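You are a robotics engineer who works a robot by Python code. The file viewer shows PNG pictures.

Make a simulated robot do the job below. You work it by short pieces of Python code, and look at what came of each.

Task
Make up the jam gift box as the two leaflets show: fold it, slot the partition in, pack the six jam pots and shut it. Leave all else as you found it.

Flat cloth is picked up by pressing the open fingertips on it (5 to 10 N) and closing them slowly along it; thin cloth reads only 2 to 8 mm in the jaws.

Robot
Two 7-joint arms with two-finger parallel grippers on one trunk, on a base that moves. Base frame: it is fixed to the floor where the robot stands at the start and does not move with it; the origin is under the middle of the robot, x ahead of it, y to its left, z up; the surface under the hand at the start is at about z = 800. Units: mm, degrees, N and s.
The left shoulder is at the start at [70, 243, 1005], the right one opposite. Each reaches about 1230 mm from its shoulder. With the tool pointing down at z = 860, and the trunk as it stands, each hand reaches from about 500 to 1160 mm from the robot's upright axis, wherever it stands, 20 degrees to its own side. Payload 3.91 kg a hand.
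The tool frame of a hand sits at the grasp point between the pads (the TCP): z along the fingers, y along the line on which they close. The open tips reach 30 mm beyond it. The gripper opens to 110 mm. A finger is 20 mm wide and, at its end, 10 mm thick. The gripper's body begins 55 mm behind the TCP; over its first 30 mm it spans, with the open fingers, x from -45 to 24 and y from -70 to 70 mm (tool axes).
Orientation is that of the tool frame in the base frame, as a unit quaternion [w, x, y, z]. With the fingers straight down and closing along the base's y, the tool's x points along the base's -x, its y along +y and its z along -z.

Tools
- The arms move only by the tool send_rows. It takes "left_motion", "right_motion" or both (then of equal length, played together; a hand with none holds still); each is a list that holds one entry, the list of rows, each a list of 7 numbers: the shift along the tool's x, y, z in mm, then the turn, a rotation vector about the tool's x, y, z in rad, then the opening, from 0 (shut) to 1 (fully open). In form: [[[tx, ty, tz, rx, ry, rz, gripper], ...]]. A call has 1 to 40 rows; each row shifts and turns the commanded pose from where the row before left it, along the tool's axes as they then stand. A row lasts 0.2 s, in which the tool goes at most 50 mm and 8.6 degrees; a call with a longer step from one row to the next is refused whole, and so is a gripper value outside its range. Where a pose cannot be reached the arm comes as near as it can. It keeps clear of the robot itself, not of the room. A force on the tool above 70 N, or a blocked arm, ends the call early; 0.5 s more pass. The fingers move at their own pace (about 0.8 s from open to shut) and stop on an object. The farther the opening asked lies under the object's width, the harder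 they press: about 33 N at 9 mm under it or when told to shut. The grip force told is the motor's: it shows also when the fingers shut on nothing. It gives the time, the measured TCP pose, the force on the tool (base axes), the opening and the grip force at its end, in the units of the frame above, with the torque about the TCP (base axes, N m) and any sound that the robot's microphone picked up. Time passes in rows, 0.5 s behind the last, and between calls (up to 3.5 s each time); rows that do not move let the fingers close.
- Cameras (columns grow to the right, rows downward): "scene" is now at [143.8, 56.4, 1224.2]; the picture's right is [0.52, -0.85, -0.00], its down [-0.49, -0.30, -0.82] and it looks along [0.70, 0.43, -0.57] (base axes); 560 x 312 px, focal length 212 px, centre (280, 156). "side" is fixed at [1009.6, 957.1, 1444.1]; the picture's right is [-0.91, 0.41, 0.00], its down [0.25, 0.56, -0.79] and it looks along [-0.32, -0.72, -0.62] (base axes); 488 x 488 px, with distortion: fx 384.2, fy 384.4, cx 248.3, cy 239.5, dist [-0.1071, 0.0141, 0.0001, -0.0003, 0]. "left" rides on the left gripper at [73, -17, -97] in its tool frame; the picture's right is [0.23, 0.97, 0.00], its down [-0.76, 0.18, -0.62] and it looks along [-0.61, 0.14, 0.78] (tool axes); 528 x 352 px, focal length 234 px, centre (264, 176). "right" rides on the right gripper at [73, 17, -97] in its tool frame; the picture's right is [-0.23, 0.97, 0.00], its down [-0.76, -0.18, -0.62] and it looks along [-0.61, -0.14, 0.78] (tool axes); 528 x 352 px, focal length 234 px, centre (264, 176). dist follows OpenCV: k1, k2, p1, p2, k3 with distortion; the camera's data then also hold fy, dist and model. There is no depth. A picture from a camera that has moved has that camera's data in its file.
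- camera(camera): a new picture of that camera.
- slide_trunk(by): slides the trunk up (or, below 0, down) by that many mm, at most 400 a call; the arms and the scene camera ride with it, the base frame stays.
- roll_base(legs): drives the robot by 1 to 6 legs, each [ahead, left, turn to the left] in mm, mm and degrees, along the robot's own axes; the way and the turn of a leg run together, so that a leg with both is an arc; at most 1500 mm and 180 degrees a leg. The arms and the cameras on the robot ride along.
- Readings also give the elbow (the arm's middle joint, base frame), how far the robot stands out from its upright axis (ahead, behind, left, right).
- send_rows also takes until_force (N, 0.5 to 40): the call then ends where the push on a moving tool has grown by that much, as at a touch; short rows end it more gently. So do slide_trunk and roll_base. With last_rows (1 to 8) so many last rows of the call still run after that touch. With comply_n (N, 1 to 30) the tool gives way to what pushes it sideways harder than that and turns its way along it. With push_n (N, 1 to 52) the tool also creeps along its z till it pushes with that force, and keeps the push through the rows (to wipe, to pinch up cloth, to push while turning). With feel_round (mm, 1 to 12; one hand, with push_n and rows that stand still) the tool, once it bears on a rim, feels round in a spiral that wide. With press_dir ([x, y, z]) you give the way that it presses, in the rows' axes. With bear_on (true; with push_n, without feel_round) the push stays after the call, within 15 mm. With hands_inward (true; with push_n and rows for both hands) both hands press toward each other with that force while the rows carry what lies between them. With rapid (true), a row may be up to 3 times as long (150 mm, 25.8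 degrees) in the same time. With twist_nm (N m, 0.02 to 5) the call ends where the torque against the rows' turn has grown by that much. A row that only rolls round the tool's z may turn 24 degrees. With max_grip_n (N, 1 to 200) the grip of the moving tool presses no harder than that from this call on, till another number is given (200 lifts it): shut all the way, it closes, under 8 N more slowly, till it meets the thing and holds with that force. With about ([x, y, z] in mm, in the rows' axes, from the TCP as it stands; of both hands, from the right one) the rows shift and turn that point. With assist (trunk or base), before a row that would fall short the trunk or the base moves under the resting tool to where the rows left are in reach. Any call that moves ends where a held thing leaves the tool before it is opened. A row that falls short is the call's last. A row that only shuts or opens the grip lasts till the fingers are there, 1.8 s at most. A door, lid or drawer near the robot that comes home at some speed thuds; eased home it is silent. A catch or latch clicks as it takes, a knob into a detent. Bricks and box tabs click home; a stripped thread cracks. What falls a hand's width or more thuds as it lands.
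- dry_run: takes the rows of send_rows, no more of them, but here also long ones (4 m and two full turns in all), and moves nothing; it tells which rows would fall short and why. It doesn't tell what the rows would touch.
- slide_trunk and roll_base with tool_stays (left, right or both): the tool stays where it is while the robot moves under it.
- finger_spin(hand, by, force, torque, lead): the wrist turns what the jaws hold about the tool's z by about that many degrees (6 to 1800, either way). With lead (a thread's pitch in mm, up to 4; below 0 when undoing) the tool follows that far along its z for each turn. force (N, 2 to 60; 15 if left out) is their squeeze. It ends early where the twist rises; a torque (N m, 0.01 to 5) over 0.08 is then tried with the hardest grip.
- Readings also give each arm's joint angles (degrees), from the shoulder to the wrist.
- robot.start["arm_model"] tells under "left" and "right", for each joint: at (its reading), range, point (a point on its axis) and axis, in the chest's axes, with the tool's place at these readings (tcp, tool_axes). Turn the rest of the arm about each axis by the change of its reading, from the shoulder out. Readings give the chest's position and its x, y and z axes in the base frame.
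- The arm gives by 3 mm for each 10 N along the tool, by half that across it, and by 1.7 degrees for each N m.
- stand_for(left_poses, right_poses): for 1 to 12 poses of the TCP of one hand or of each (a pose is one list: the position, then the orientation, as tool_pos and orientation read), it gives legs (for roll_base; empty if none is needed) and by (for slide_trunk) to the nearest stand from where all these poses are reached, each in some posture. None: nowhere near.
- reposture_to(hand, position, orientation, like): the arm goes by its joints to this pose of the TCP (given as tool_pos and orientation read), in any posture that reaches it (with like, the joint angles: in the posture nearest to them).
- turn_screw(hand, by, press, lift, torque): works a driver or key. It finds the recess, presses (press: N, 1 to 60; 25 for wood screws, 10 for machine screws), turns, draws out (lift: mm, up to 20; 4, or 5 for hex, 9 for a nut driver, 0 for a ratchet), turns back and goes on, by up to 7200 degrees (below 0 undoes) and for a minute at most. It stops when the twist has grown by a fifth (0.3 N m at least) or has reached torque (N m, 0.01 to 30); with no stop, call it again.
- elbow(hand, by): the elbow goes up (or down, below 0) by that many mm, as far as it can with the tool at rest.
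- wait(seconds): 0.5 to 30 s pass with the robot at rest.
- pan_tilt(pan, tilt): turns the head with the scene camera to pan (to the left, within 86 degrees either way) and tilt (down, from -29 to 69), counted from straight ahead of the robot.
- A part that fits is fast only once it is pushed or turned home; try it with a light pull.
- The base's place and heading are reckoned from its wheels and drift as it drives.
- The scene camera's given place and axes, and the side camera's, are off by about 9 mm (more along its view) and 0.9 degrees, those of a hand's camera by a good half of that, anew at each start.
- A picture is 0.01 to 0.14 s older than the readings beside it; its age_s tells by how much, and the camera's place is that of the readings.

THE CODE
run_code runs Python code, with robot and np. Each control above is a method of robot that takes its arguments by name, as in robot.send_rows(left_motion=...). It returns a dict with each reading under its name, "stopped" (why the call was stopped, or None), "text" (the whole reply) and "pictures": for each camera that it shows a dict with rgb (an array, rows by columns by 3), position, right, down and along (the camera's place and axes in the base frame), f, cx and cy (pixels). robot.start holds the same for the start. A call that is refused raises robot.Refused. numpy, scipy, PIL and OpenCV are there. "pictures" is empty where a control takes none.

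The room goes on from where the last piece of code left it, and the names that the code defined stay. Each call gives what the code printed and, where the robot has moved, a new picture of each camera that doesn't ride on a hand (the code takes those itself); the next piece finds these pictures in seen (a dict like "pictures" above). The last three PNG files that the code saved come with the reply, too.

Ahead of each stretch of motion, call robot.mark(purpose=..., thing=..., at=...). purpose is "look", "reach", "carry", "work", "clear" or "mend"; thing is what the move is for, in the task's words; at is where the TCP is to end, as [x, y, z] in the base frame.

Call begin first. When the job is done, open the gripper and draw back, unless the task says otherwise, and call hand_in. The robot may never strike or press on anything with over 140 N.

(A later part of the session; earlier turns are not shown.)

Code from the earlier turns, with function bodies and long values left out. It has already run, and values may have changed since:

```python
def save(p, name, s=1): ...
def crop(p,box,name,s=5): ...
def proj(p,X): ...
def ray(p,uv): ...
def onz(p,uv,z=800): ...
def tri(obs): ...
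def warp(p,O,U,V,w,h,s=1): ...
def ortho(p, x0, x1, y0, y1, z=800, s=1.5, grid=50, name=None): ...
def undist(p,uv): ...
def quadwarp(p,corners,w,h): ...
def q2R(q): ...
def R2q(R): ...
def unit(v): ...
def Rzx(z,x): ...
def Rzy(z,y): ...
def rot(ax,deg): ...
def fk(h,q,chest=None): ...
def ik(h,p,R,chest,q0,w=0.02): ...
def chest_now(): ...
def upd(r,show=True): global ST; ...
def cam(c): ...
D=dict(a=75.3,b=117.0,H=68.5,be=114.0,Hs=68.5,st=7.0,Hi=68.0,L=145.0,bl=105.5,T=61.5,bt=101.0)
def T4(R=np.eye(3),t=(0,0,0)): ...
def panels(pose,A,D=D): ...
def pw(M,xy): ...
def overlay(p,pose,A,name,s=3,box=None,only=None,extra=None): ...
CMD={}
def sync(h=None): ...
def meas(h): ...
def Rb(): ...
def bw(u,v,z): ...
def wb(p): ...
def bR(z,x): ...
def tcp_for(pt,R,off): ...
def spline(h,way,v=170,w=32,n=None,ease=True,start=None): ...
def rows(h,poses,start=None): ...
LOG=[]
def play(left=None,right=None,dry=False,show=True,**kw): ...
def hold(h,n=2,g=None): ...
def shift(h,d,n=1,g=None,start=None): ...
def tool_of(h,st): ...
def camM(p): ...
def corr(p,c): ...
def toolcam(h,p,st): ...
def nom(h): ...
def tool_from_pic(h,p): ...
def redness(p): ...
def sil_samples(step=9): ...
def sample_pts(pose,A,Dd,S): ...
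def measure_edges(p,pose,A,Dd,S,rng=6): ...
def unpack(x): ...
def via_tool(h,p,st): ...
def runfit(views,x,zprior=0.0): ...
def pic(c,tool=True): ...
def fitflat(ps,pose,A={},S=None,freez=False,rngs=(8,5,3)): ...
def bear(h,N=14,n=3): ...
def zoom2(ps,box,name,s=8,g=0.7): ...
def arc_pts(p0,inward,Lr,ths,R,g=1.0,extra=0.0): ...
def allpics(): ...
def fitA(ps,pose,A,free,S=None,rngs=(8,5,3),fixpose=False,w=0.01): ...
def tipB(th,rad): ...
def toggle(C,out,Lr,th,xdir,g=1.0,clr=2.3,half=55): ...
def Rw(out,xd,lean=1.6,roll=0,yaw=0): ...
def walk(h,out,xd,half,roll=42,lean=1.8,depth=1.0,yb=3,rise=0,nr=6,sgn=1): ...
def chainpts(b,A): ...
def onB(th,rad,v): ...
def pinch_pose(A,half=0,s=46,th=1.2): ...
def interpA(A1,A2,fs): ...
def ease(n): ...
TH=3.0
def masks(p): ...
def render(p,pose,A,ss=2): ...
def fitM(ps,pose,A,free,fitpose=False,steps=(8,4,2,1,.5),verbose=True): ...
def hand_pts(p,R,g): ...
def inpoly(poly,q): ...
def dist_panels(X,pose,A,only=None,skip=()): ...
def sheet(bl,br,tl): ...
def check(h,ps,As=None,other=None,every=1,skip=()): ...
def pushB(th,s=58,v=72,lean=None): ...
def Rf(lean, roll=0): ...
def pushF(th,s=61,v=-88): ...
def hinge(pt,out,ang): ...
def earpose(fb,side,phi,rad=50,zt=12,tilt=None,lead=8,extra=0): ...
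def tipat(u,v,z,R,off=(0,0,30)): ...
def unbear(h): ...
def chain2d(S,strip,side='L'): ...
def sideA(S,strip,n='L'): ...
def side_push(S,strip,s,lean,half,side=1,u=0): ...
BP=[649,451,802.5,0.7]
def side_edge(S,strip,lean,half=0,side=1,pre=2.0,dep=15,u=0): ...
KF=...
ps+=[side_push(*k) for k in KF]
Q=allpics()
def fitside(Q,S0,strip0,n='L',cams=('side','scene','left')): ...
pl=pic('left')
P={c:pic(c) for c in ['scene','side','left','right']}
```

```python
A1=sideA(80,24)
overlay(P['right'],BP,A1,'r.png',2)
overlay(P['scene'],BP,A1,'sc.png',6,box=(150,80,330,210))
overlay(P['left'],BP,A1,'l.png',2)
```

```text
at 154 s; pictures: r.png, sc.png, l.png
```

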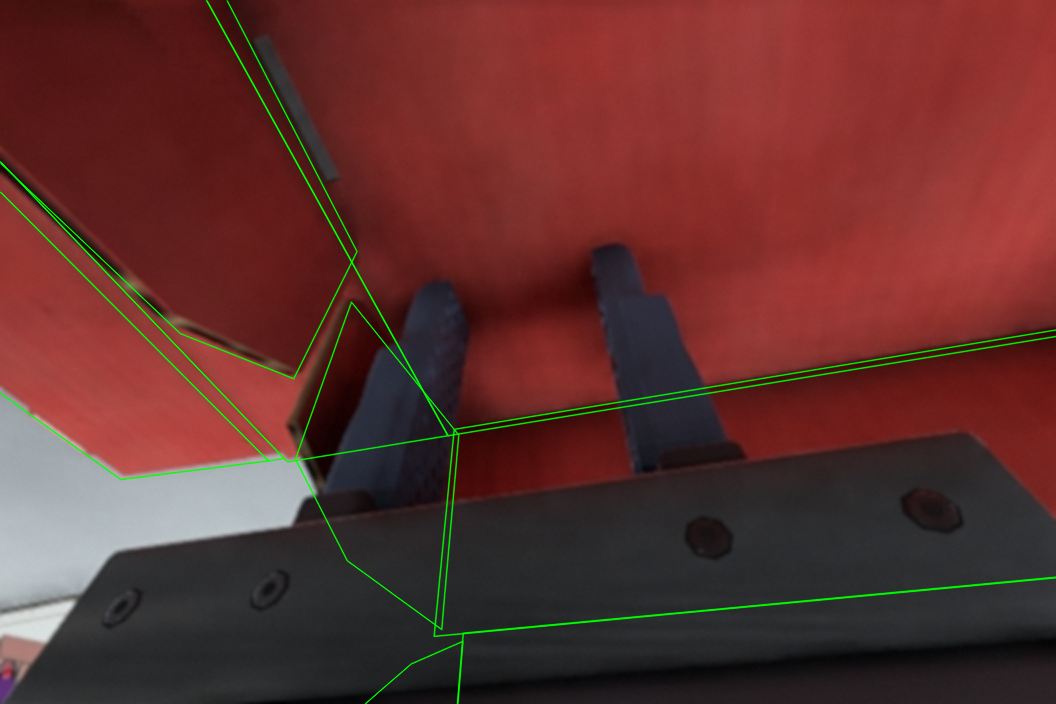

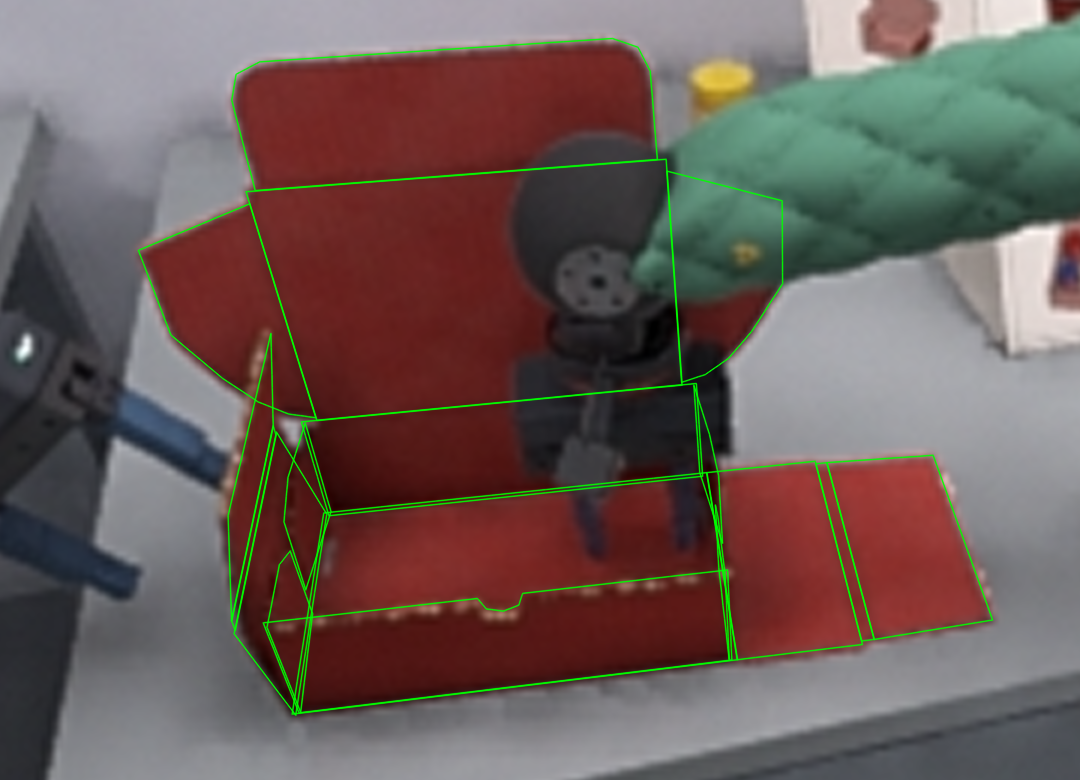

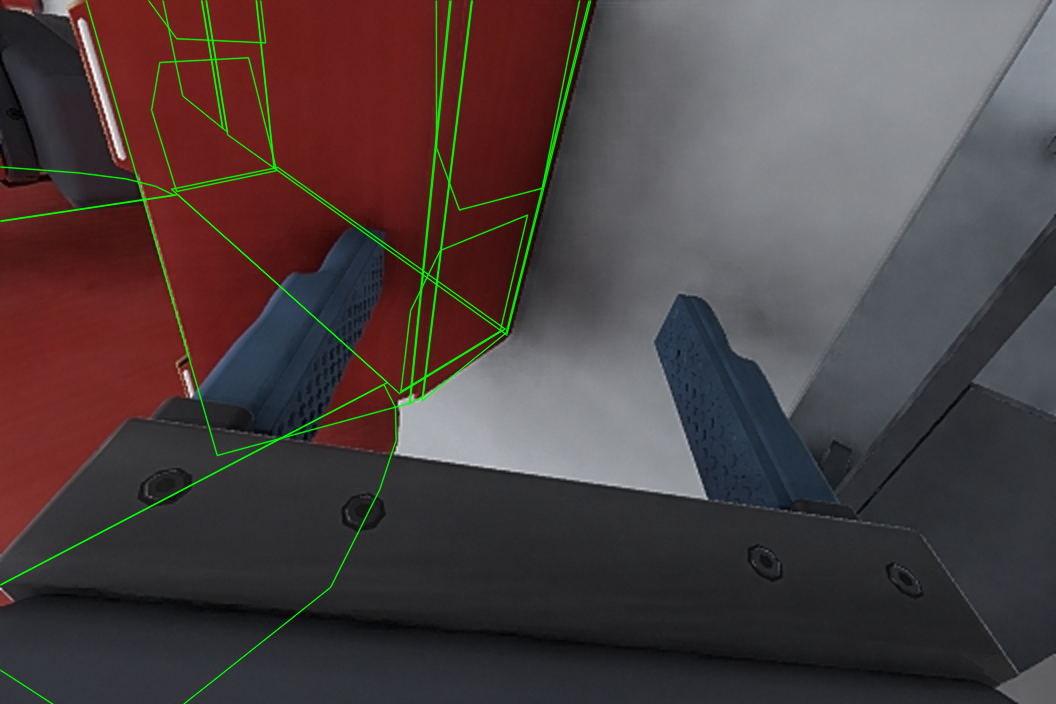

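```python
def side_two(S,strip,s,zo,side=1,u=0,vo=118.3,lean=None):
    n='L' if side>0 else 'R'; Mo,Mi=chain2d(S,strip,n)
    X=pw(Mi,[[s,0,-2.0]])[0]; X[0]=u; vi=abs(X[1]); zi=X[2]
    if lean is None: lean=max(np.degrees(np.arctan2(zi-zo,vo-vi)),0)
    w=(vo-vi)/np.cos(np.radians(lean)); R=Rf(0,side*lean)
    return (tcp_for(bw(*X),R,[0,-side*w/2,30]),R,w/110)
K=[side_push(86,35,36,40,40),side_push(88,55,40,41,33),side_two(89,72,40,54),side_two(89.5,92,40,50),side_two(90,112,40,46),side_two(90,135,40,42),side_two(90,158,42,40,lean=0)]
AK=[sideA(*x) for x in [(86,35),(88,55),(89,72),(89.5,92),(90,112),(90,135),(90,158)]]
for k in K: print(np.round(wb(k[0]),1), round(np.degrees(np.arccos(-k[1][2,2])),1), round(k[2]*110,1))
check('left',K,AK,skip=('iL','rL','SL'))
ps=spline('left',K[:4],v=45,w=20); print(len(ps)); play(left=ps,dry=True)
```

```text
[  0.  159.4  96.1] 40.0 80.0
[  0.  128.9  99.5] 41.0 66.0
[  0.  114.9  94.1] 37.0 53.6
[ -0.  107.4  88. ] 24.6 51.4
[ -0.  102.3  80.4] 12.9 46.6
[-0.  99.6 71.7] 0.0 37.5
[ -0.  105.6  59.6] 0.0 25.4
0 [  0 159  96] fing (40, 'eBL') body (41, 'dL') cam (115, 'iL') arm (103, 'dL') hands 103 leaf 472 zmin 43 q [78, 67, -87, 119, 111, -56, 43] 
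1 [  0 129 100] fing (15, 'eBL') body (38, 'dL') cam (113, 'iL') arm (84, 'dL') hands 78 leaf 448 zmin 51 q [79, 64, -87, 119, 110, -54, 46] 
2 [  0 115  94] fing (0, 'eBL') body (37, 'dL') cam (103, 'iL') arm (70, 'dL') hands 69 leaf 438 zmin 50 q [80, 62, -88, 120, 105, -56, 51] 
3 [  0 107  88] fing (0, 'eBL') body (37, 'dL') cam (98, 'iL') arm (63, 'dL') hands 64 leaf 431 zmin 48 q [84, 58, -91, 120, 97, -65, 60] 
4 [  0 102  80] fing (0, 'eBL') body (37, 'dL') cam (92, 'rL') arm (51, 'tuck') hands 48 leaf 423 zmin 46 q [88, 54, -95, 120, 91, -73, 66] 
5 [  0 100  72] fing (0, 'eBL') body (37, 'lid') cam (87, 'rL') arm (40, 'tuck') hands 31 leaf 404 zmin 44 q [91, 49, -99, 120, 86, -83, 71] 
6 [  0 106  60] fing (0, 'eBL') body (37, 'dL') cam (76, 'rL') arm (39, 'tuck') hands 37 leaf 407 zmin 32 q [90, 49, -99, 120, 85, -82, 71] 
13
every row is in reach
at 154 s; pictures: scene, side
```

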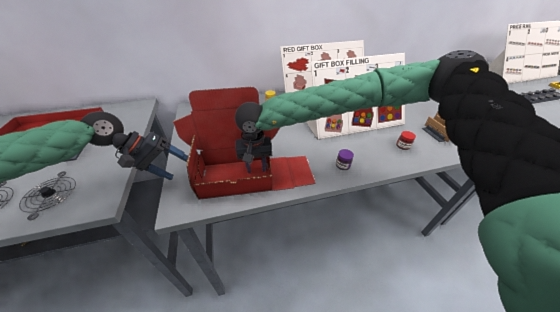

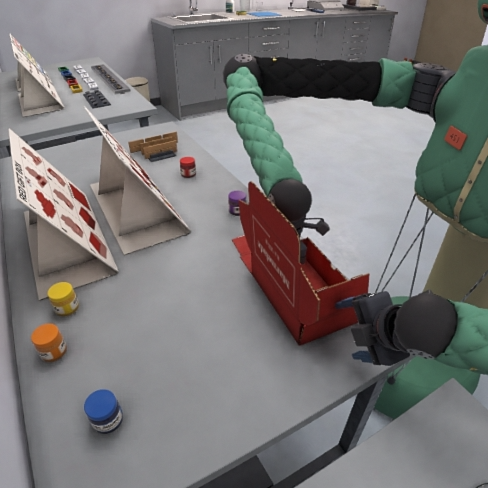

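```python
robot.mark(purpose='work',thing='left side wall of the box',at=K[3][0].tolist())
r=play(left=ps)
P={c:pic(c) for c in ['scene','side','left','right']}
A1=AK[3]
overlay(P['scene'],BP,A1,'sc.png',6,box=(150,80,330,210))
save(P['left'],'l.png',2); crop(P['side'],(220,170,420,370),'s.png',5)
```

```text
t=156.7 stop=None
 l: p=[648.1, 558.2, 891.8] F=[1.1, -0.7, 2.9] M=[-0.08, -0.04, 0.05] o=51.7 g=0.8 q=[85, 58, -91, 122, 96, -65, 61]
 r: p=[668.7, 380.1, 832.0] F=[-1.8, -3.3, 26.5] M=[0.04, 0.28, 0.0] o=39.7 g=0.0 q=[94, 30, -106, 112, -95, 76, -97]
  > left joints allow a turn about the tool's z of: [230.0, -110.0]
   left err [ 0.4 -0.2  1.3] 0.2 box [  0.4 107.2  89.3]
at 157 s; pictures: scene, side, sc.png, l.png, s.png
```

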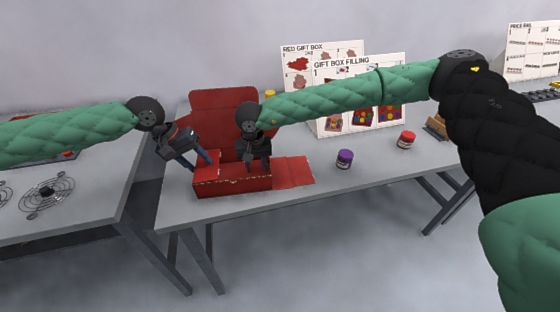

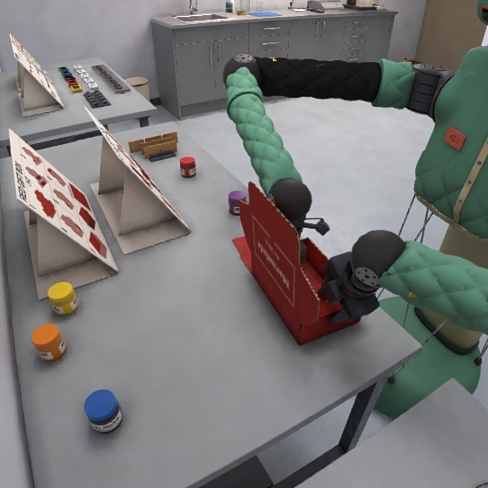

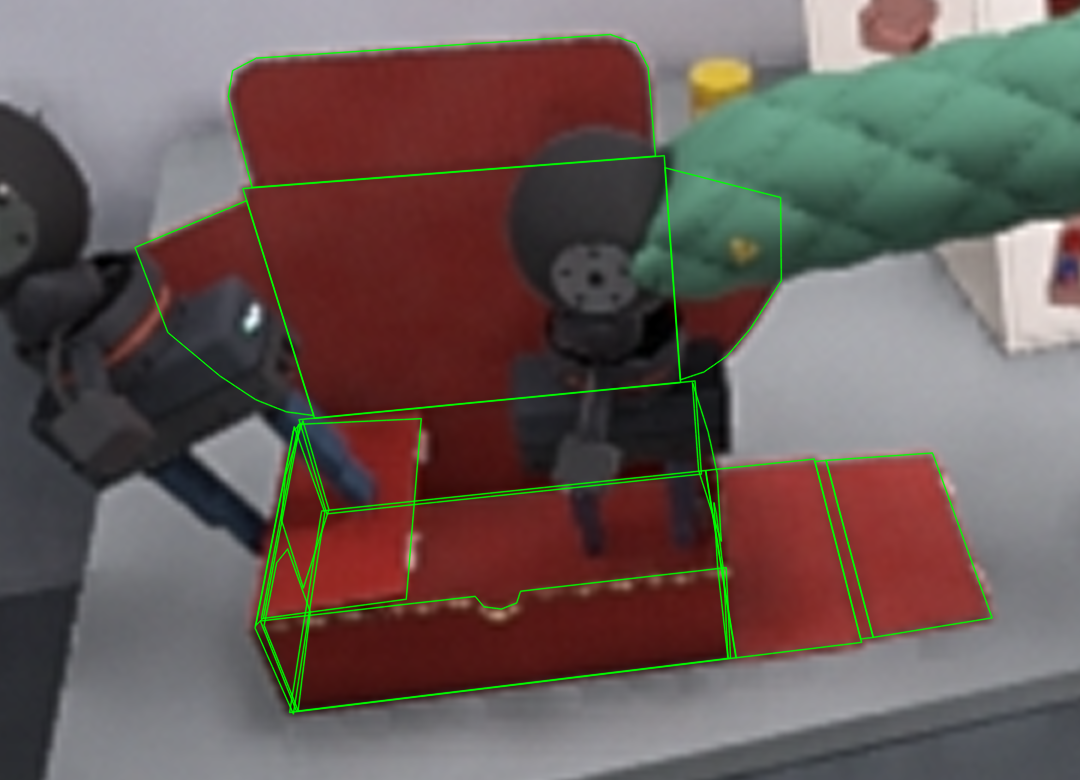

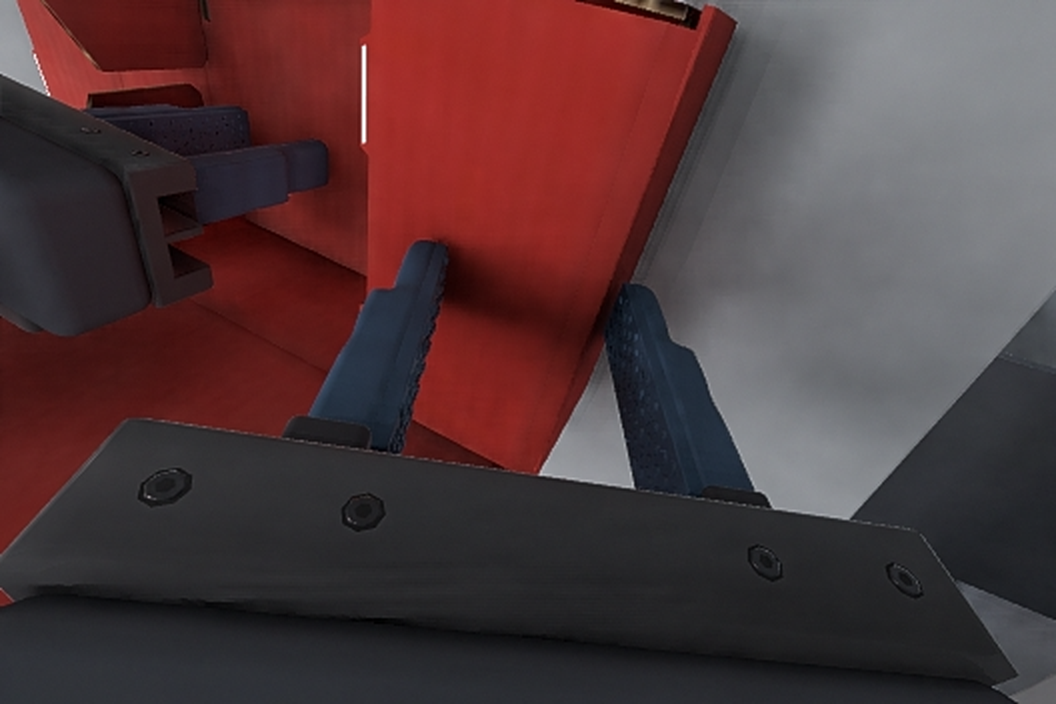

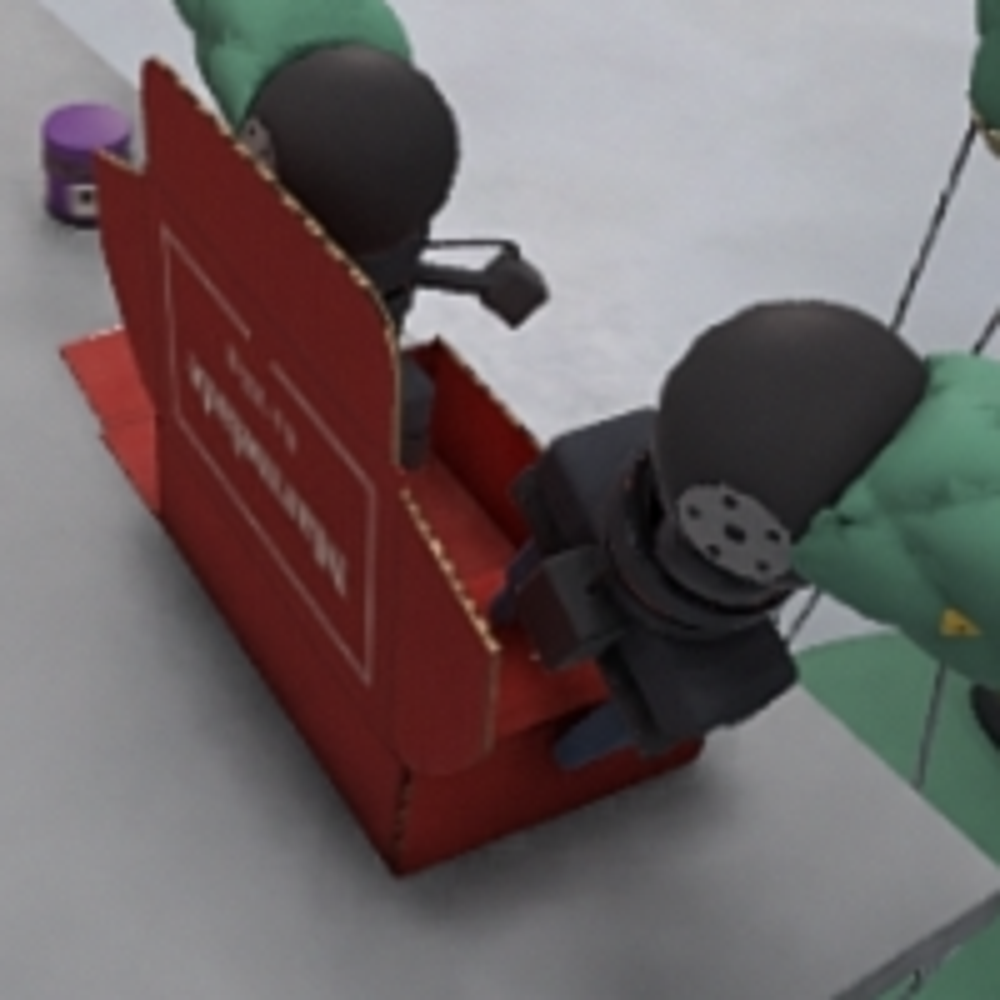

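```python
crop(P['left'],(250,0,400,60),'l.png',7)
overlay(P['left'],BP,A1,'l2.png',2)
crop(P['scene'],(180,150,260,205),'sc.png',12)
```

```text
at 157 s; pictures: l.png, l2.png, sc.png
```

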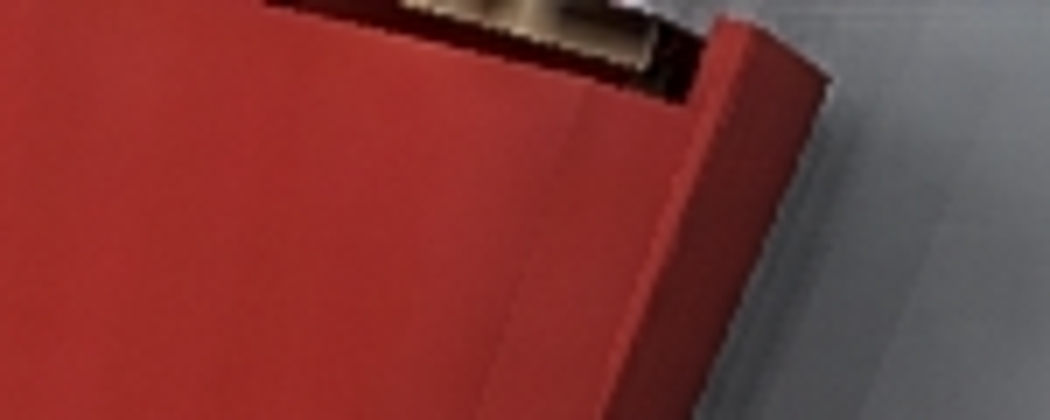

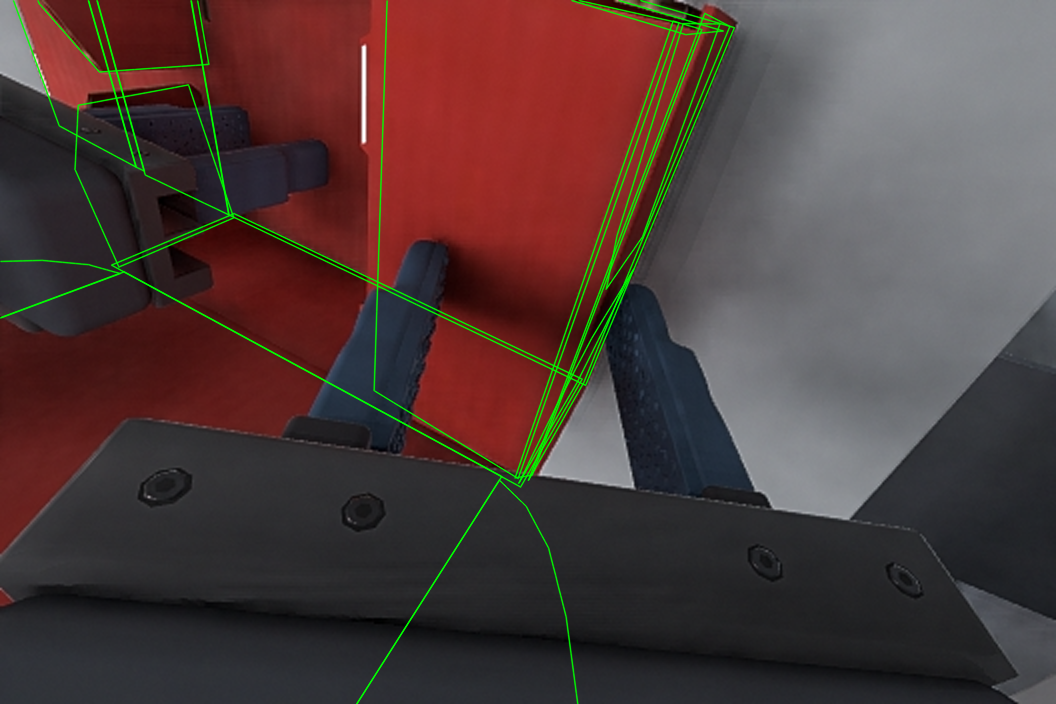

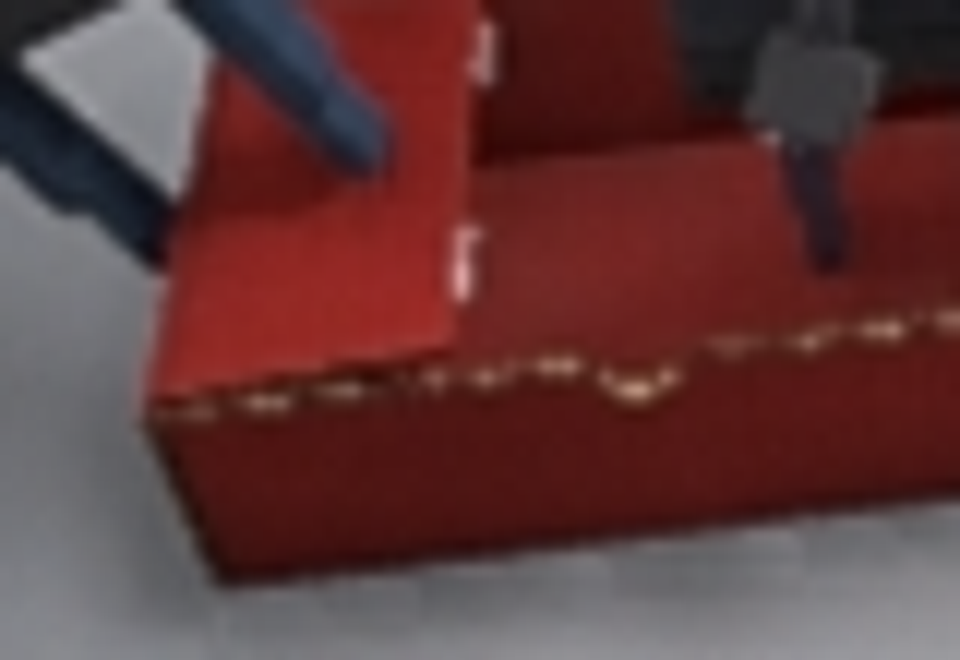

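```python
R0=Rf(0,0)
K2=K[4:]+[(tipat(0,109.8,20,R0),R0,17/110),(tipat(0,112.3,17,R0),R0,11/110)]
ps=spline('left',K2,v=35,w=20); ps+=[(ps[-1][0],R0,0.0)]*2
print(len(ps))
robot.mark(purpose='work',thing='left inner wall of the box',at=ps[-1][0].tolist())
r=play(left=ps,max_grip_n=25)
P={c:pic(c) for c in ['scene','side','left','right']}
A1=sideA(90,180)
overlay(P['scene'],BP,A1,'sc.png',6,box=(150,80,330,210))
save(P['left'],'l.png',2); save(P['right'],'r.png',2)
```

```text
15
t=159.8 stop=None
 l: p=[647.8, 558.2, 867.2] F=[0.1, -14.0, 35.7] M=[-0.65, 0.01, 0.08] o=19.7 g=20.8 q=[90, 50, -98, 121, 85, -82, 71]
 r: p=[669.0, 380.0, 831.9] F=[-0.9, 2.0, 30.8] M=[0.07, 0.29, 0.02] o=39.6 g=0.0 q=[93, 29, -106, 112, -95, 76, -97]
  > left_mean force: [-0.15, -13.39, 35.91]
  > right_mean force: [-0.95, 1.87, 30.01]
  > left joints allow a turn about the tool's z of: [240.0, -100.0]
   left err [ 0.2 -5.1 17.7] 1.3 box [  0.1 107.2  64.7]
at 160 s; pictures: scene, side, sc.png, l.png, r.png
```

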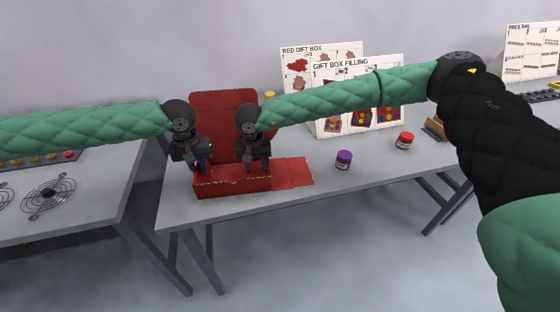

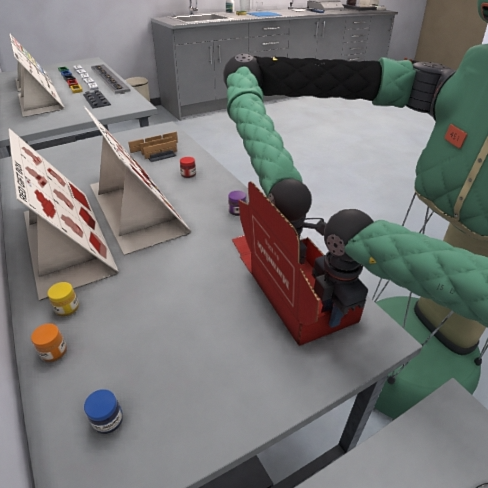

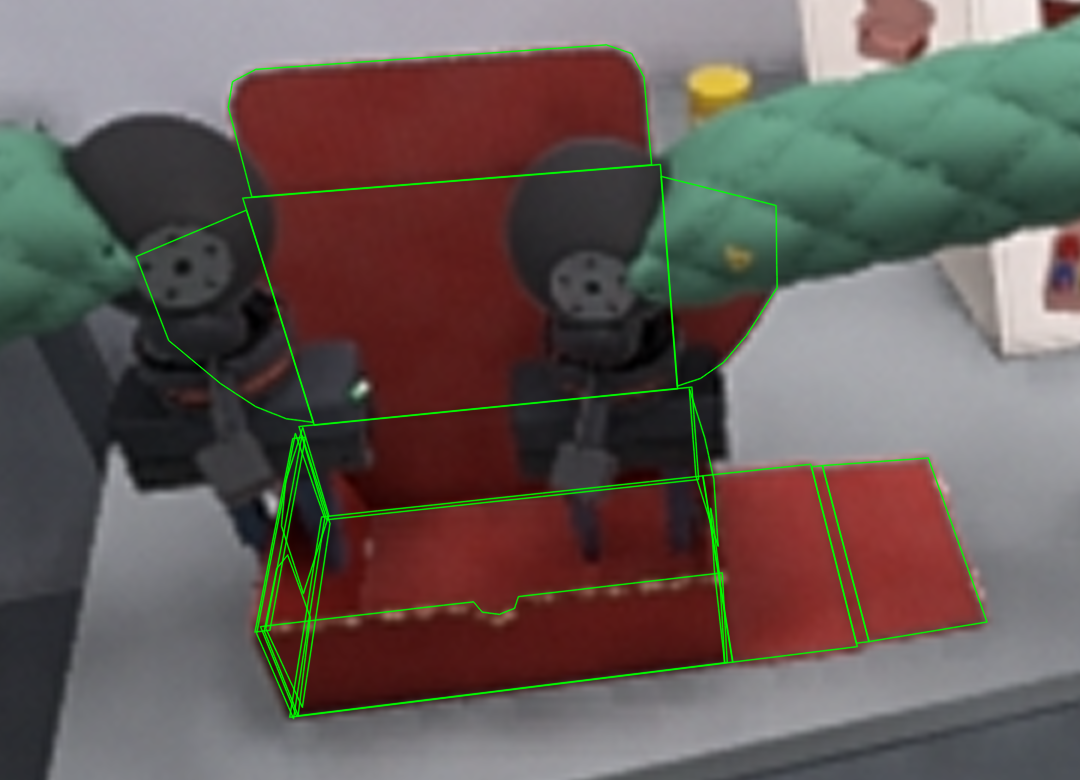

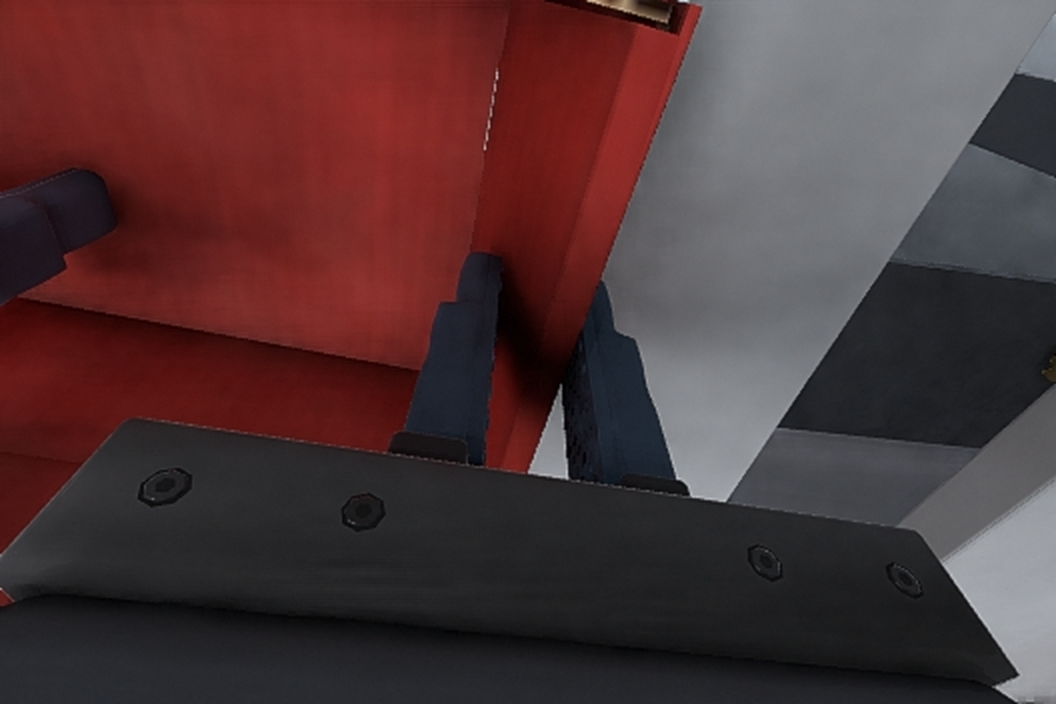

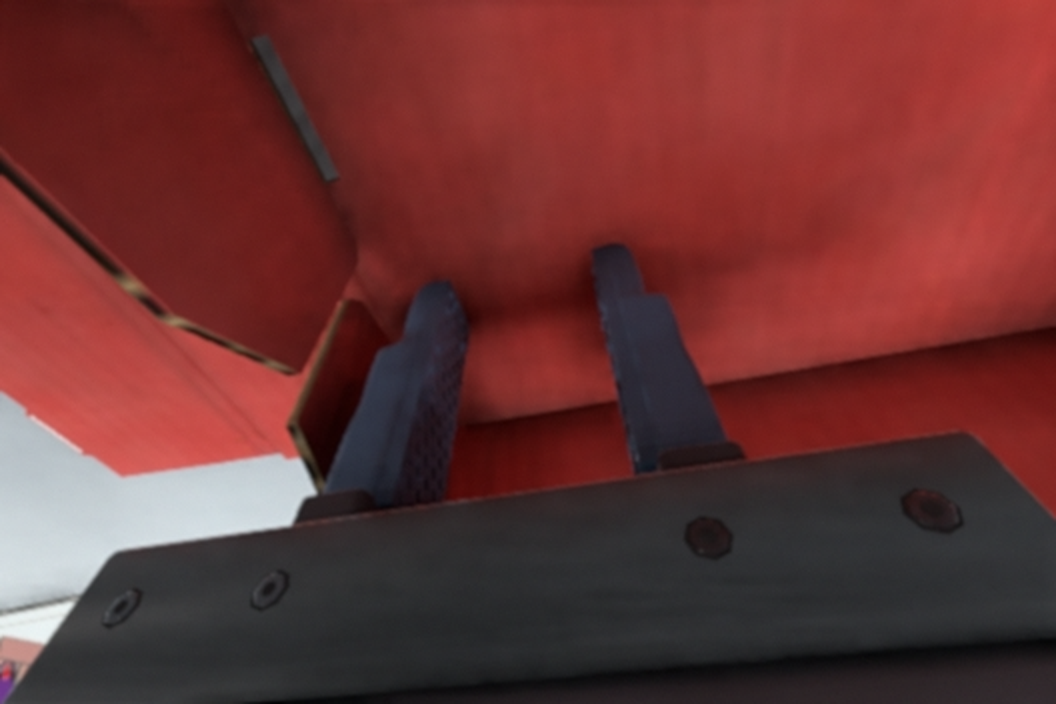

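```python
ps=spline('left',[(tipat(0,111.0,35.5,R0),R0,0.0)],n=3); ps+=[ps[-1]]*2
robot.mark(purpose='work',thing='left inner wall of the box',at=ps[-1][0].tolist())
r=play(left=ps,max_grip_n=30)
P={c:pic(c) for c in ['scene','left']}
overlay(P['scene'],BP,A1,'sc.png',6,box=(150,80,330,210))
save(P['left'],'l.png',2)
```

```text
t=160.9 stop=None
 l: p=[648.9, 560.9, 866.0] F=[1.6, -9.1, -5.2] M=[-0.74, -0.11, 0.04] o=19.1 g=29.7 q=[90, 51, -98, 121, 86, -82, 71]
 r: p=[668.9, 382.6, 833.3] F=[-1.9, 0.6, 26.3] M=[0.11, 0.28, 0.0] o=39.6 g=0.0 q=[93, 29, -106, 112, -95, 76, -97]
  > left_mean force: [0.35, -8.79, -4.2]
  > right_mean force: [-3.13, 0.24, 28.31]
  > left joints allow a turn about the tool's z of: [240.0, -100.0]
   left err [ 1.3 -1.1 -2. ] 1.5 box [  1.2 109.9  63.5]
at 161 s; pictures: scene, side, sc.png, l.png
```

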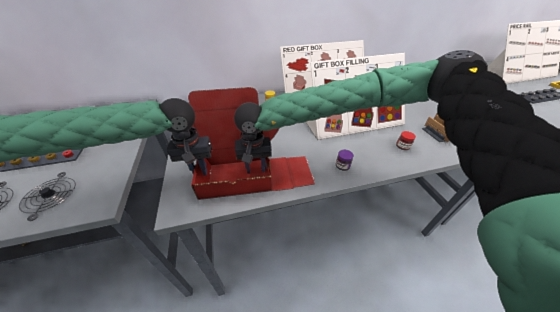

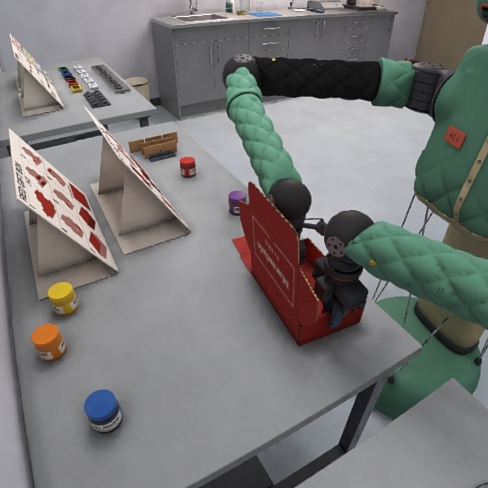

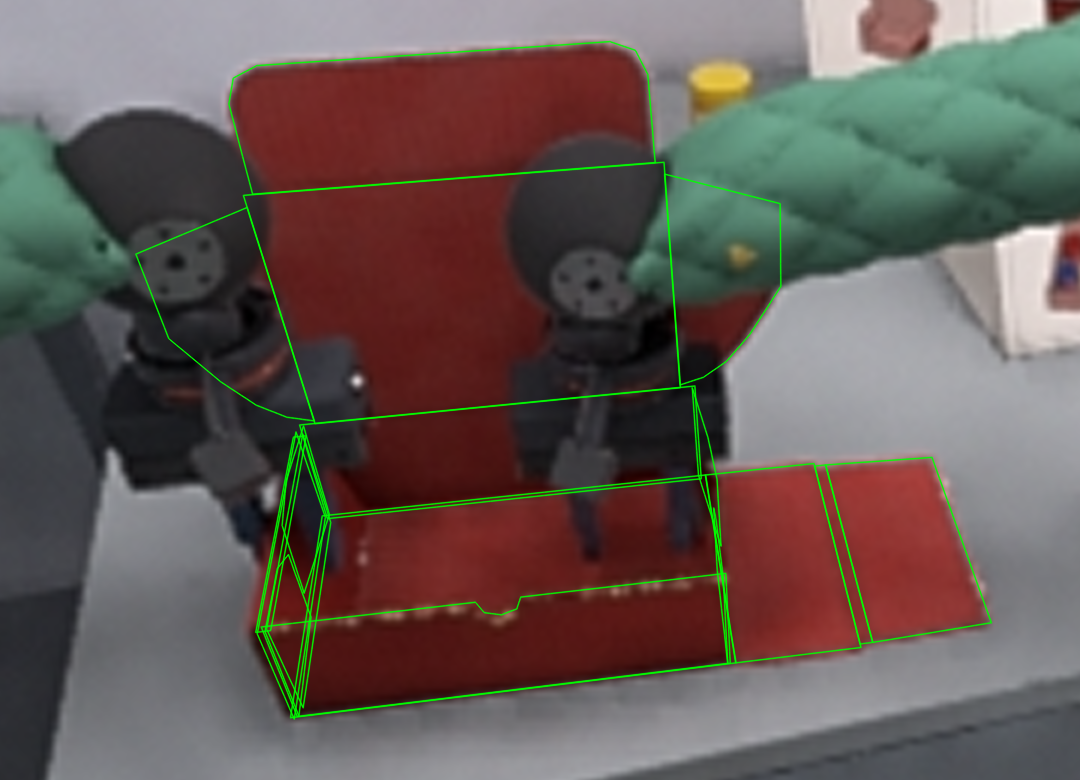

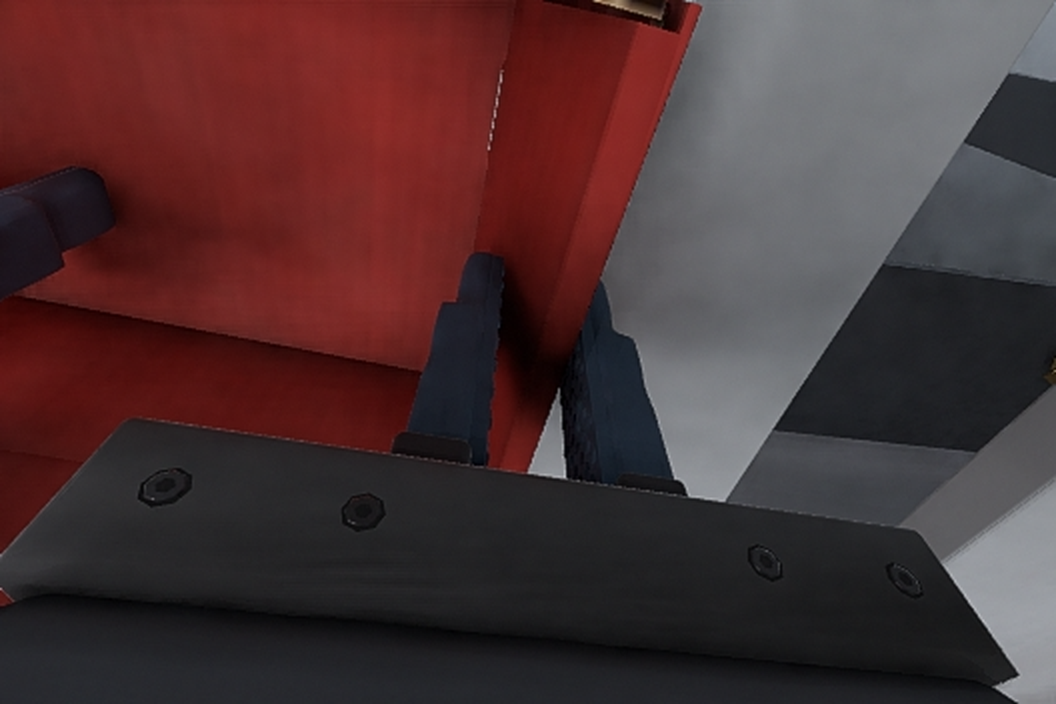

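```python
CMD['left']=(CMD['left'][0],CMD['left'][1],19/110)
ps=[(tipat(0,108.5,34,R0),R0,24/110),(tipat(0,108,33,R0),R0,25/110)]
ps+=spline('left',[(tipat(0,105.0,8,R0),R0,31/110)],n=5,start=ps[-1])
ps+=[(tipat(0,105.0,8,R0),R0,28/110)]
ps+=[(tipat(0,v,8,R0),R0,w/110) for v,w in [(107,22),(109,15),(111,8),(112.5,0)]]
ps+=[ps[-1]]*2
robot.mark(purpose='work',thing='left inner wall of the box',at=ps[-1][0].tolist())
r=play(left=ps,max_grip_n=200)
P={c:pic(c) for c in ['scene','left']}
overlay(P['scene'],BP,A1,'sc.png',6,box=(150,80,330,210))
save(P['left'],'l.png',2)
```

```text
t=164.1 stop=None
 l: p=[648.7, 565.9, 844.5] F=[1.3, 3.7, 6.8] M=[0.07, 0.2, -0.06] o=8.7 g=33.0 q=[90, 50, -101, 120, 84, -81, 71]
 r: p=[668.9, 382.5, 833.3] F=[-1.8, 0.2, 28.6] M=[0.05, 0.29, 0.0] o=39.7 g=0.1 q=[93, 29, -105, 112, -95, 76, -97]
  > left_mean force: [0.61, 1.61, 5.72]
  > right_mean force: [-1.11, 0.25, 29.54]
  > left joints allow a turn about the tool's z of: [240.0, -100.0]
   left err [1.1 2.4 4. ] 0.3 box [  1.1 114.9  42. ]
at 164 s; pictures: scene, side, sc.png, l.png
```

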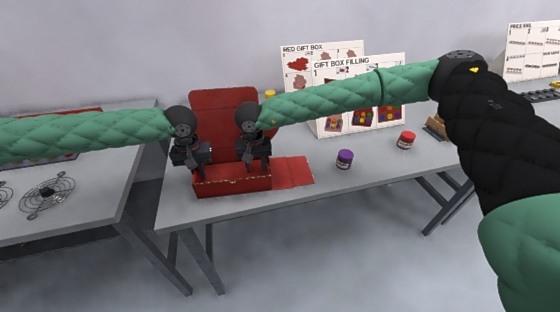

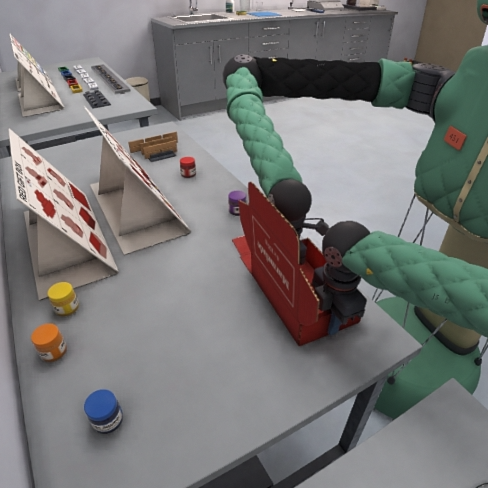

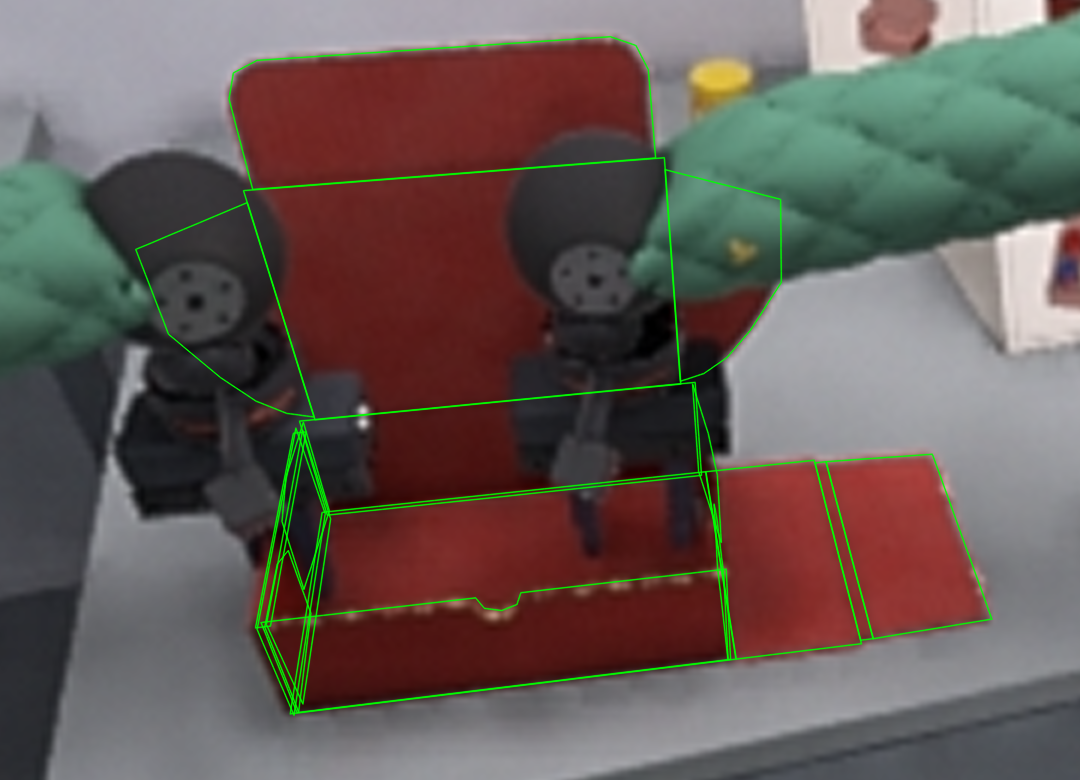

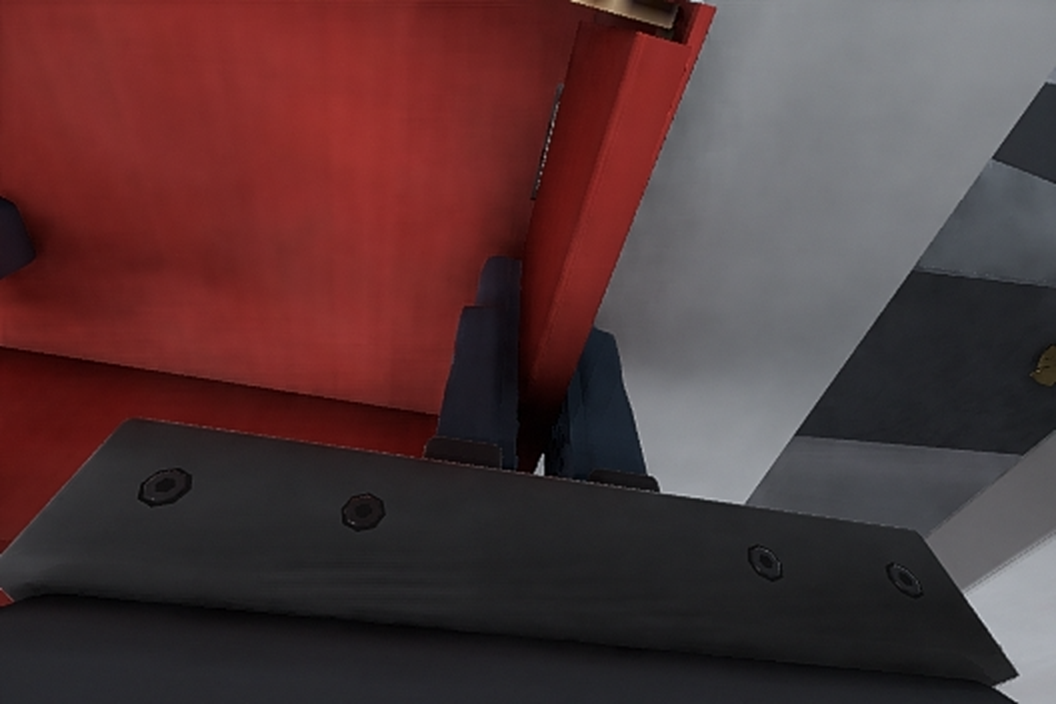

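```python
print(r['text'])
crop(P['left'],(240,0,370,140),'l.png',7)
overlay(P['left'],BP,A1,'l2.png',2)
for t in LOG[-4:]:
    print([l for l in t.split('\n') if 'sound' in l.lower() or 'click' in l.lower() or 'heard' in l.lower()])
```

```text
time: 164.1
left_tool_pos: [648.7, 565.9, 844.5]
left_orientation: [-0.001, -0.007, 1.0, 0.002]
left_ft_force: [1.3, 3.7, 6.8]
left_mean force: [0.61, 1.61, 5.72]
left_moment: [0.07, 0.2, -0.06]
left_opening: 8.7
left_gripper_force: 33.0
left_joint angles: [90.1, 50.1, -100.8, 120.4, 84.2, -80.9, 71.4]
left_elbow: [439.9, 1014.1, 1125.2]
right_tool_pos: [668.9, 382.5, 833.3]
right_orientation: [0.018, -0.005, 1.0, -0.001]
right_ft_force: [-1.8, 0.2, 28.6]
right_mean force: [-1.11, 0.25, 29.54]
right_still pressing with: 28
right_moment: [0.05, 0.29, 0.0]
right_opening: 39.7
right_gripper_force: 0.1
right_joint angles: [93.4, 29.4, -105.4, 112.4, -95.1, 75.8, -96.8]
right_elbow: [559.3, -97.7, 1151.4]
left joints allow a turn about the tool's z of: [240.0, -100.0]
trunk travel left (down, up): [-576.0, 364.0]
robot x, y, heading: [2.7, 379.0, 0.3]
stands out: [712.0, 270.0, 720.0, 560.0]
chest position: [8.5, 380.4, 1130.3]
chest axes: [[1.0, 0.0038, -0.0072], [-0.0038, 1.0, -0.0014], [0.0072, 0.0014, 1.0]]
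head pan, tilt: [-8.0, 42.0]
[]
[]
[]
[]
at 164 s; pictures: l.png, l2.png
```

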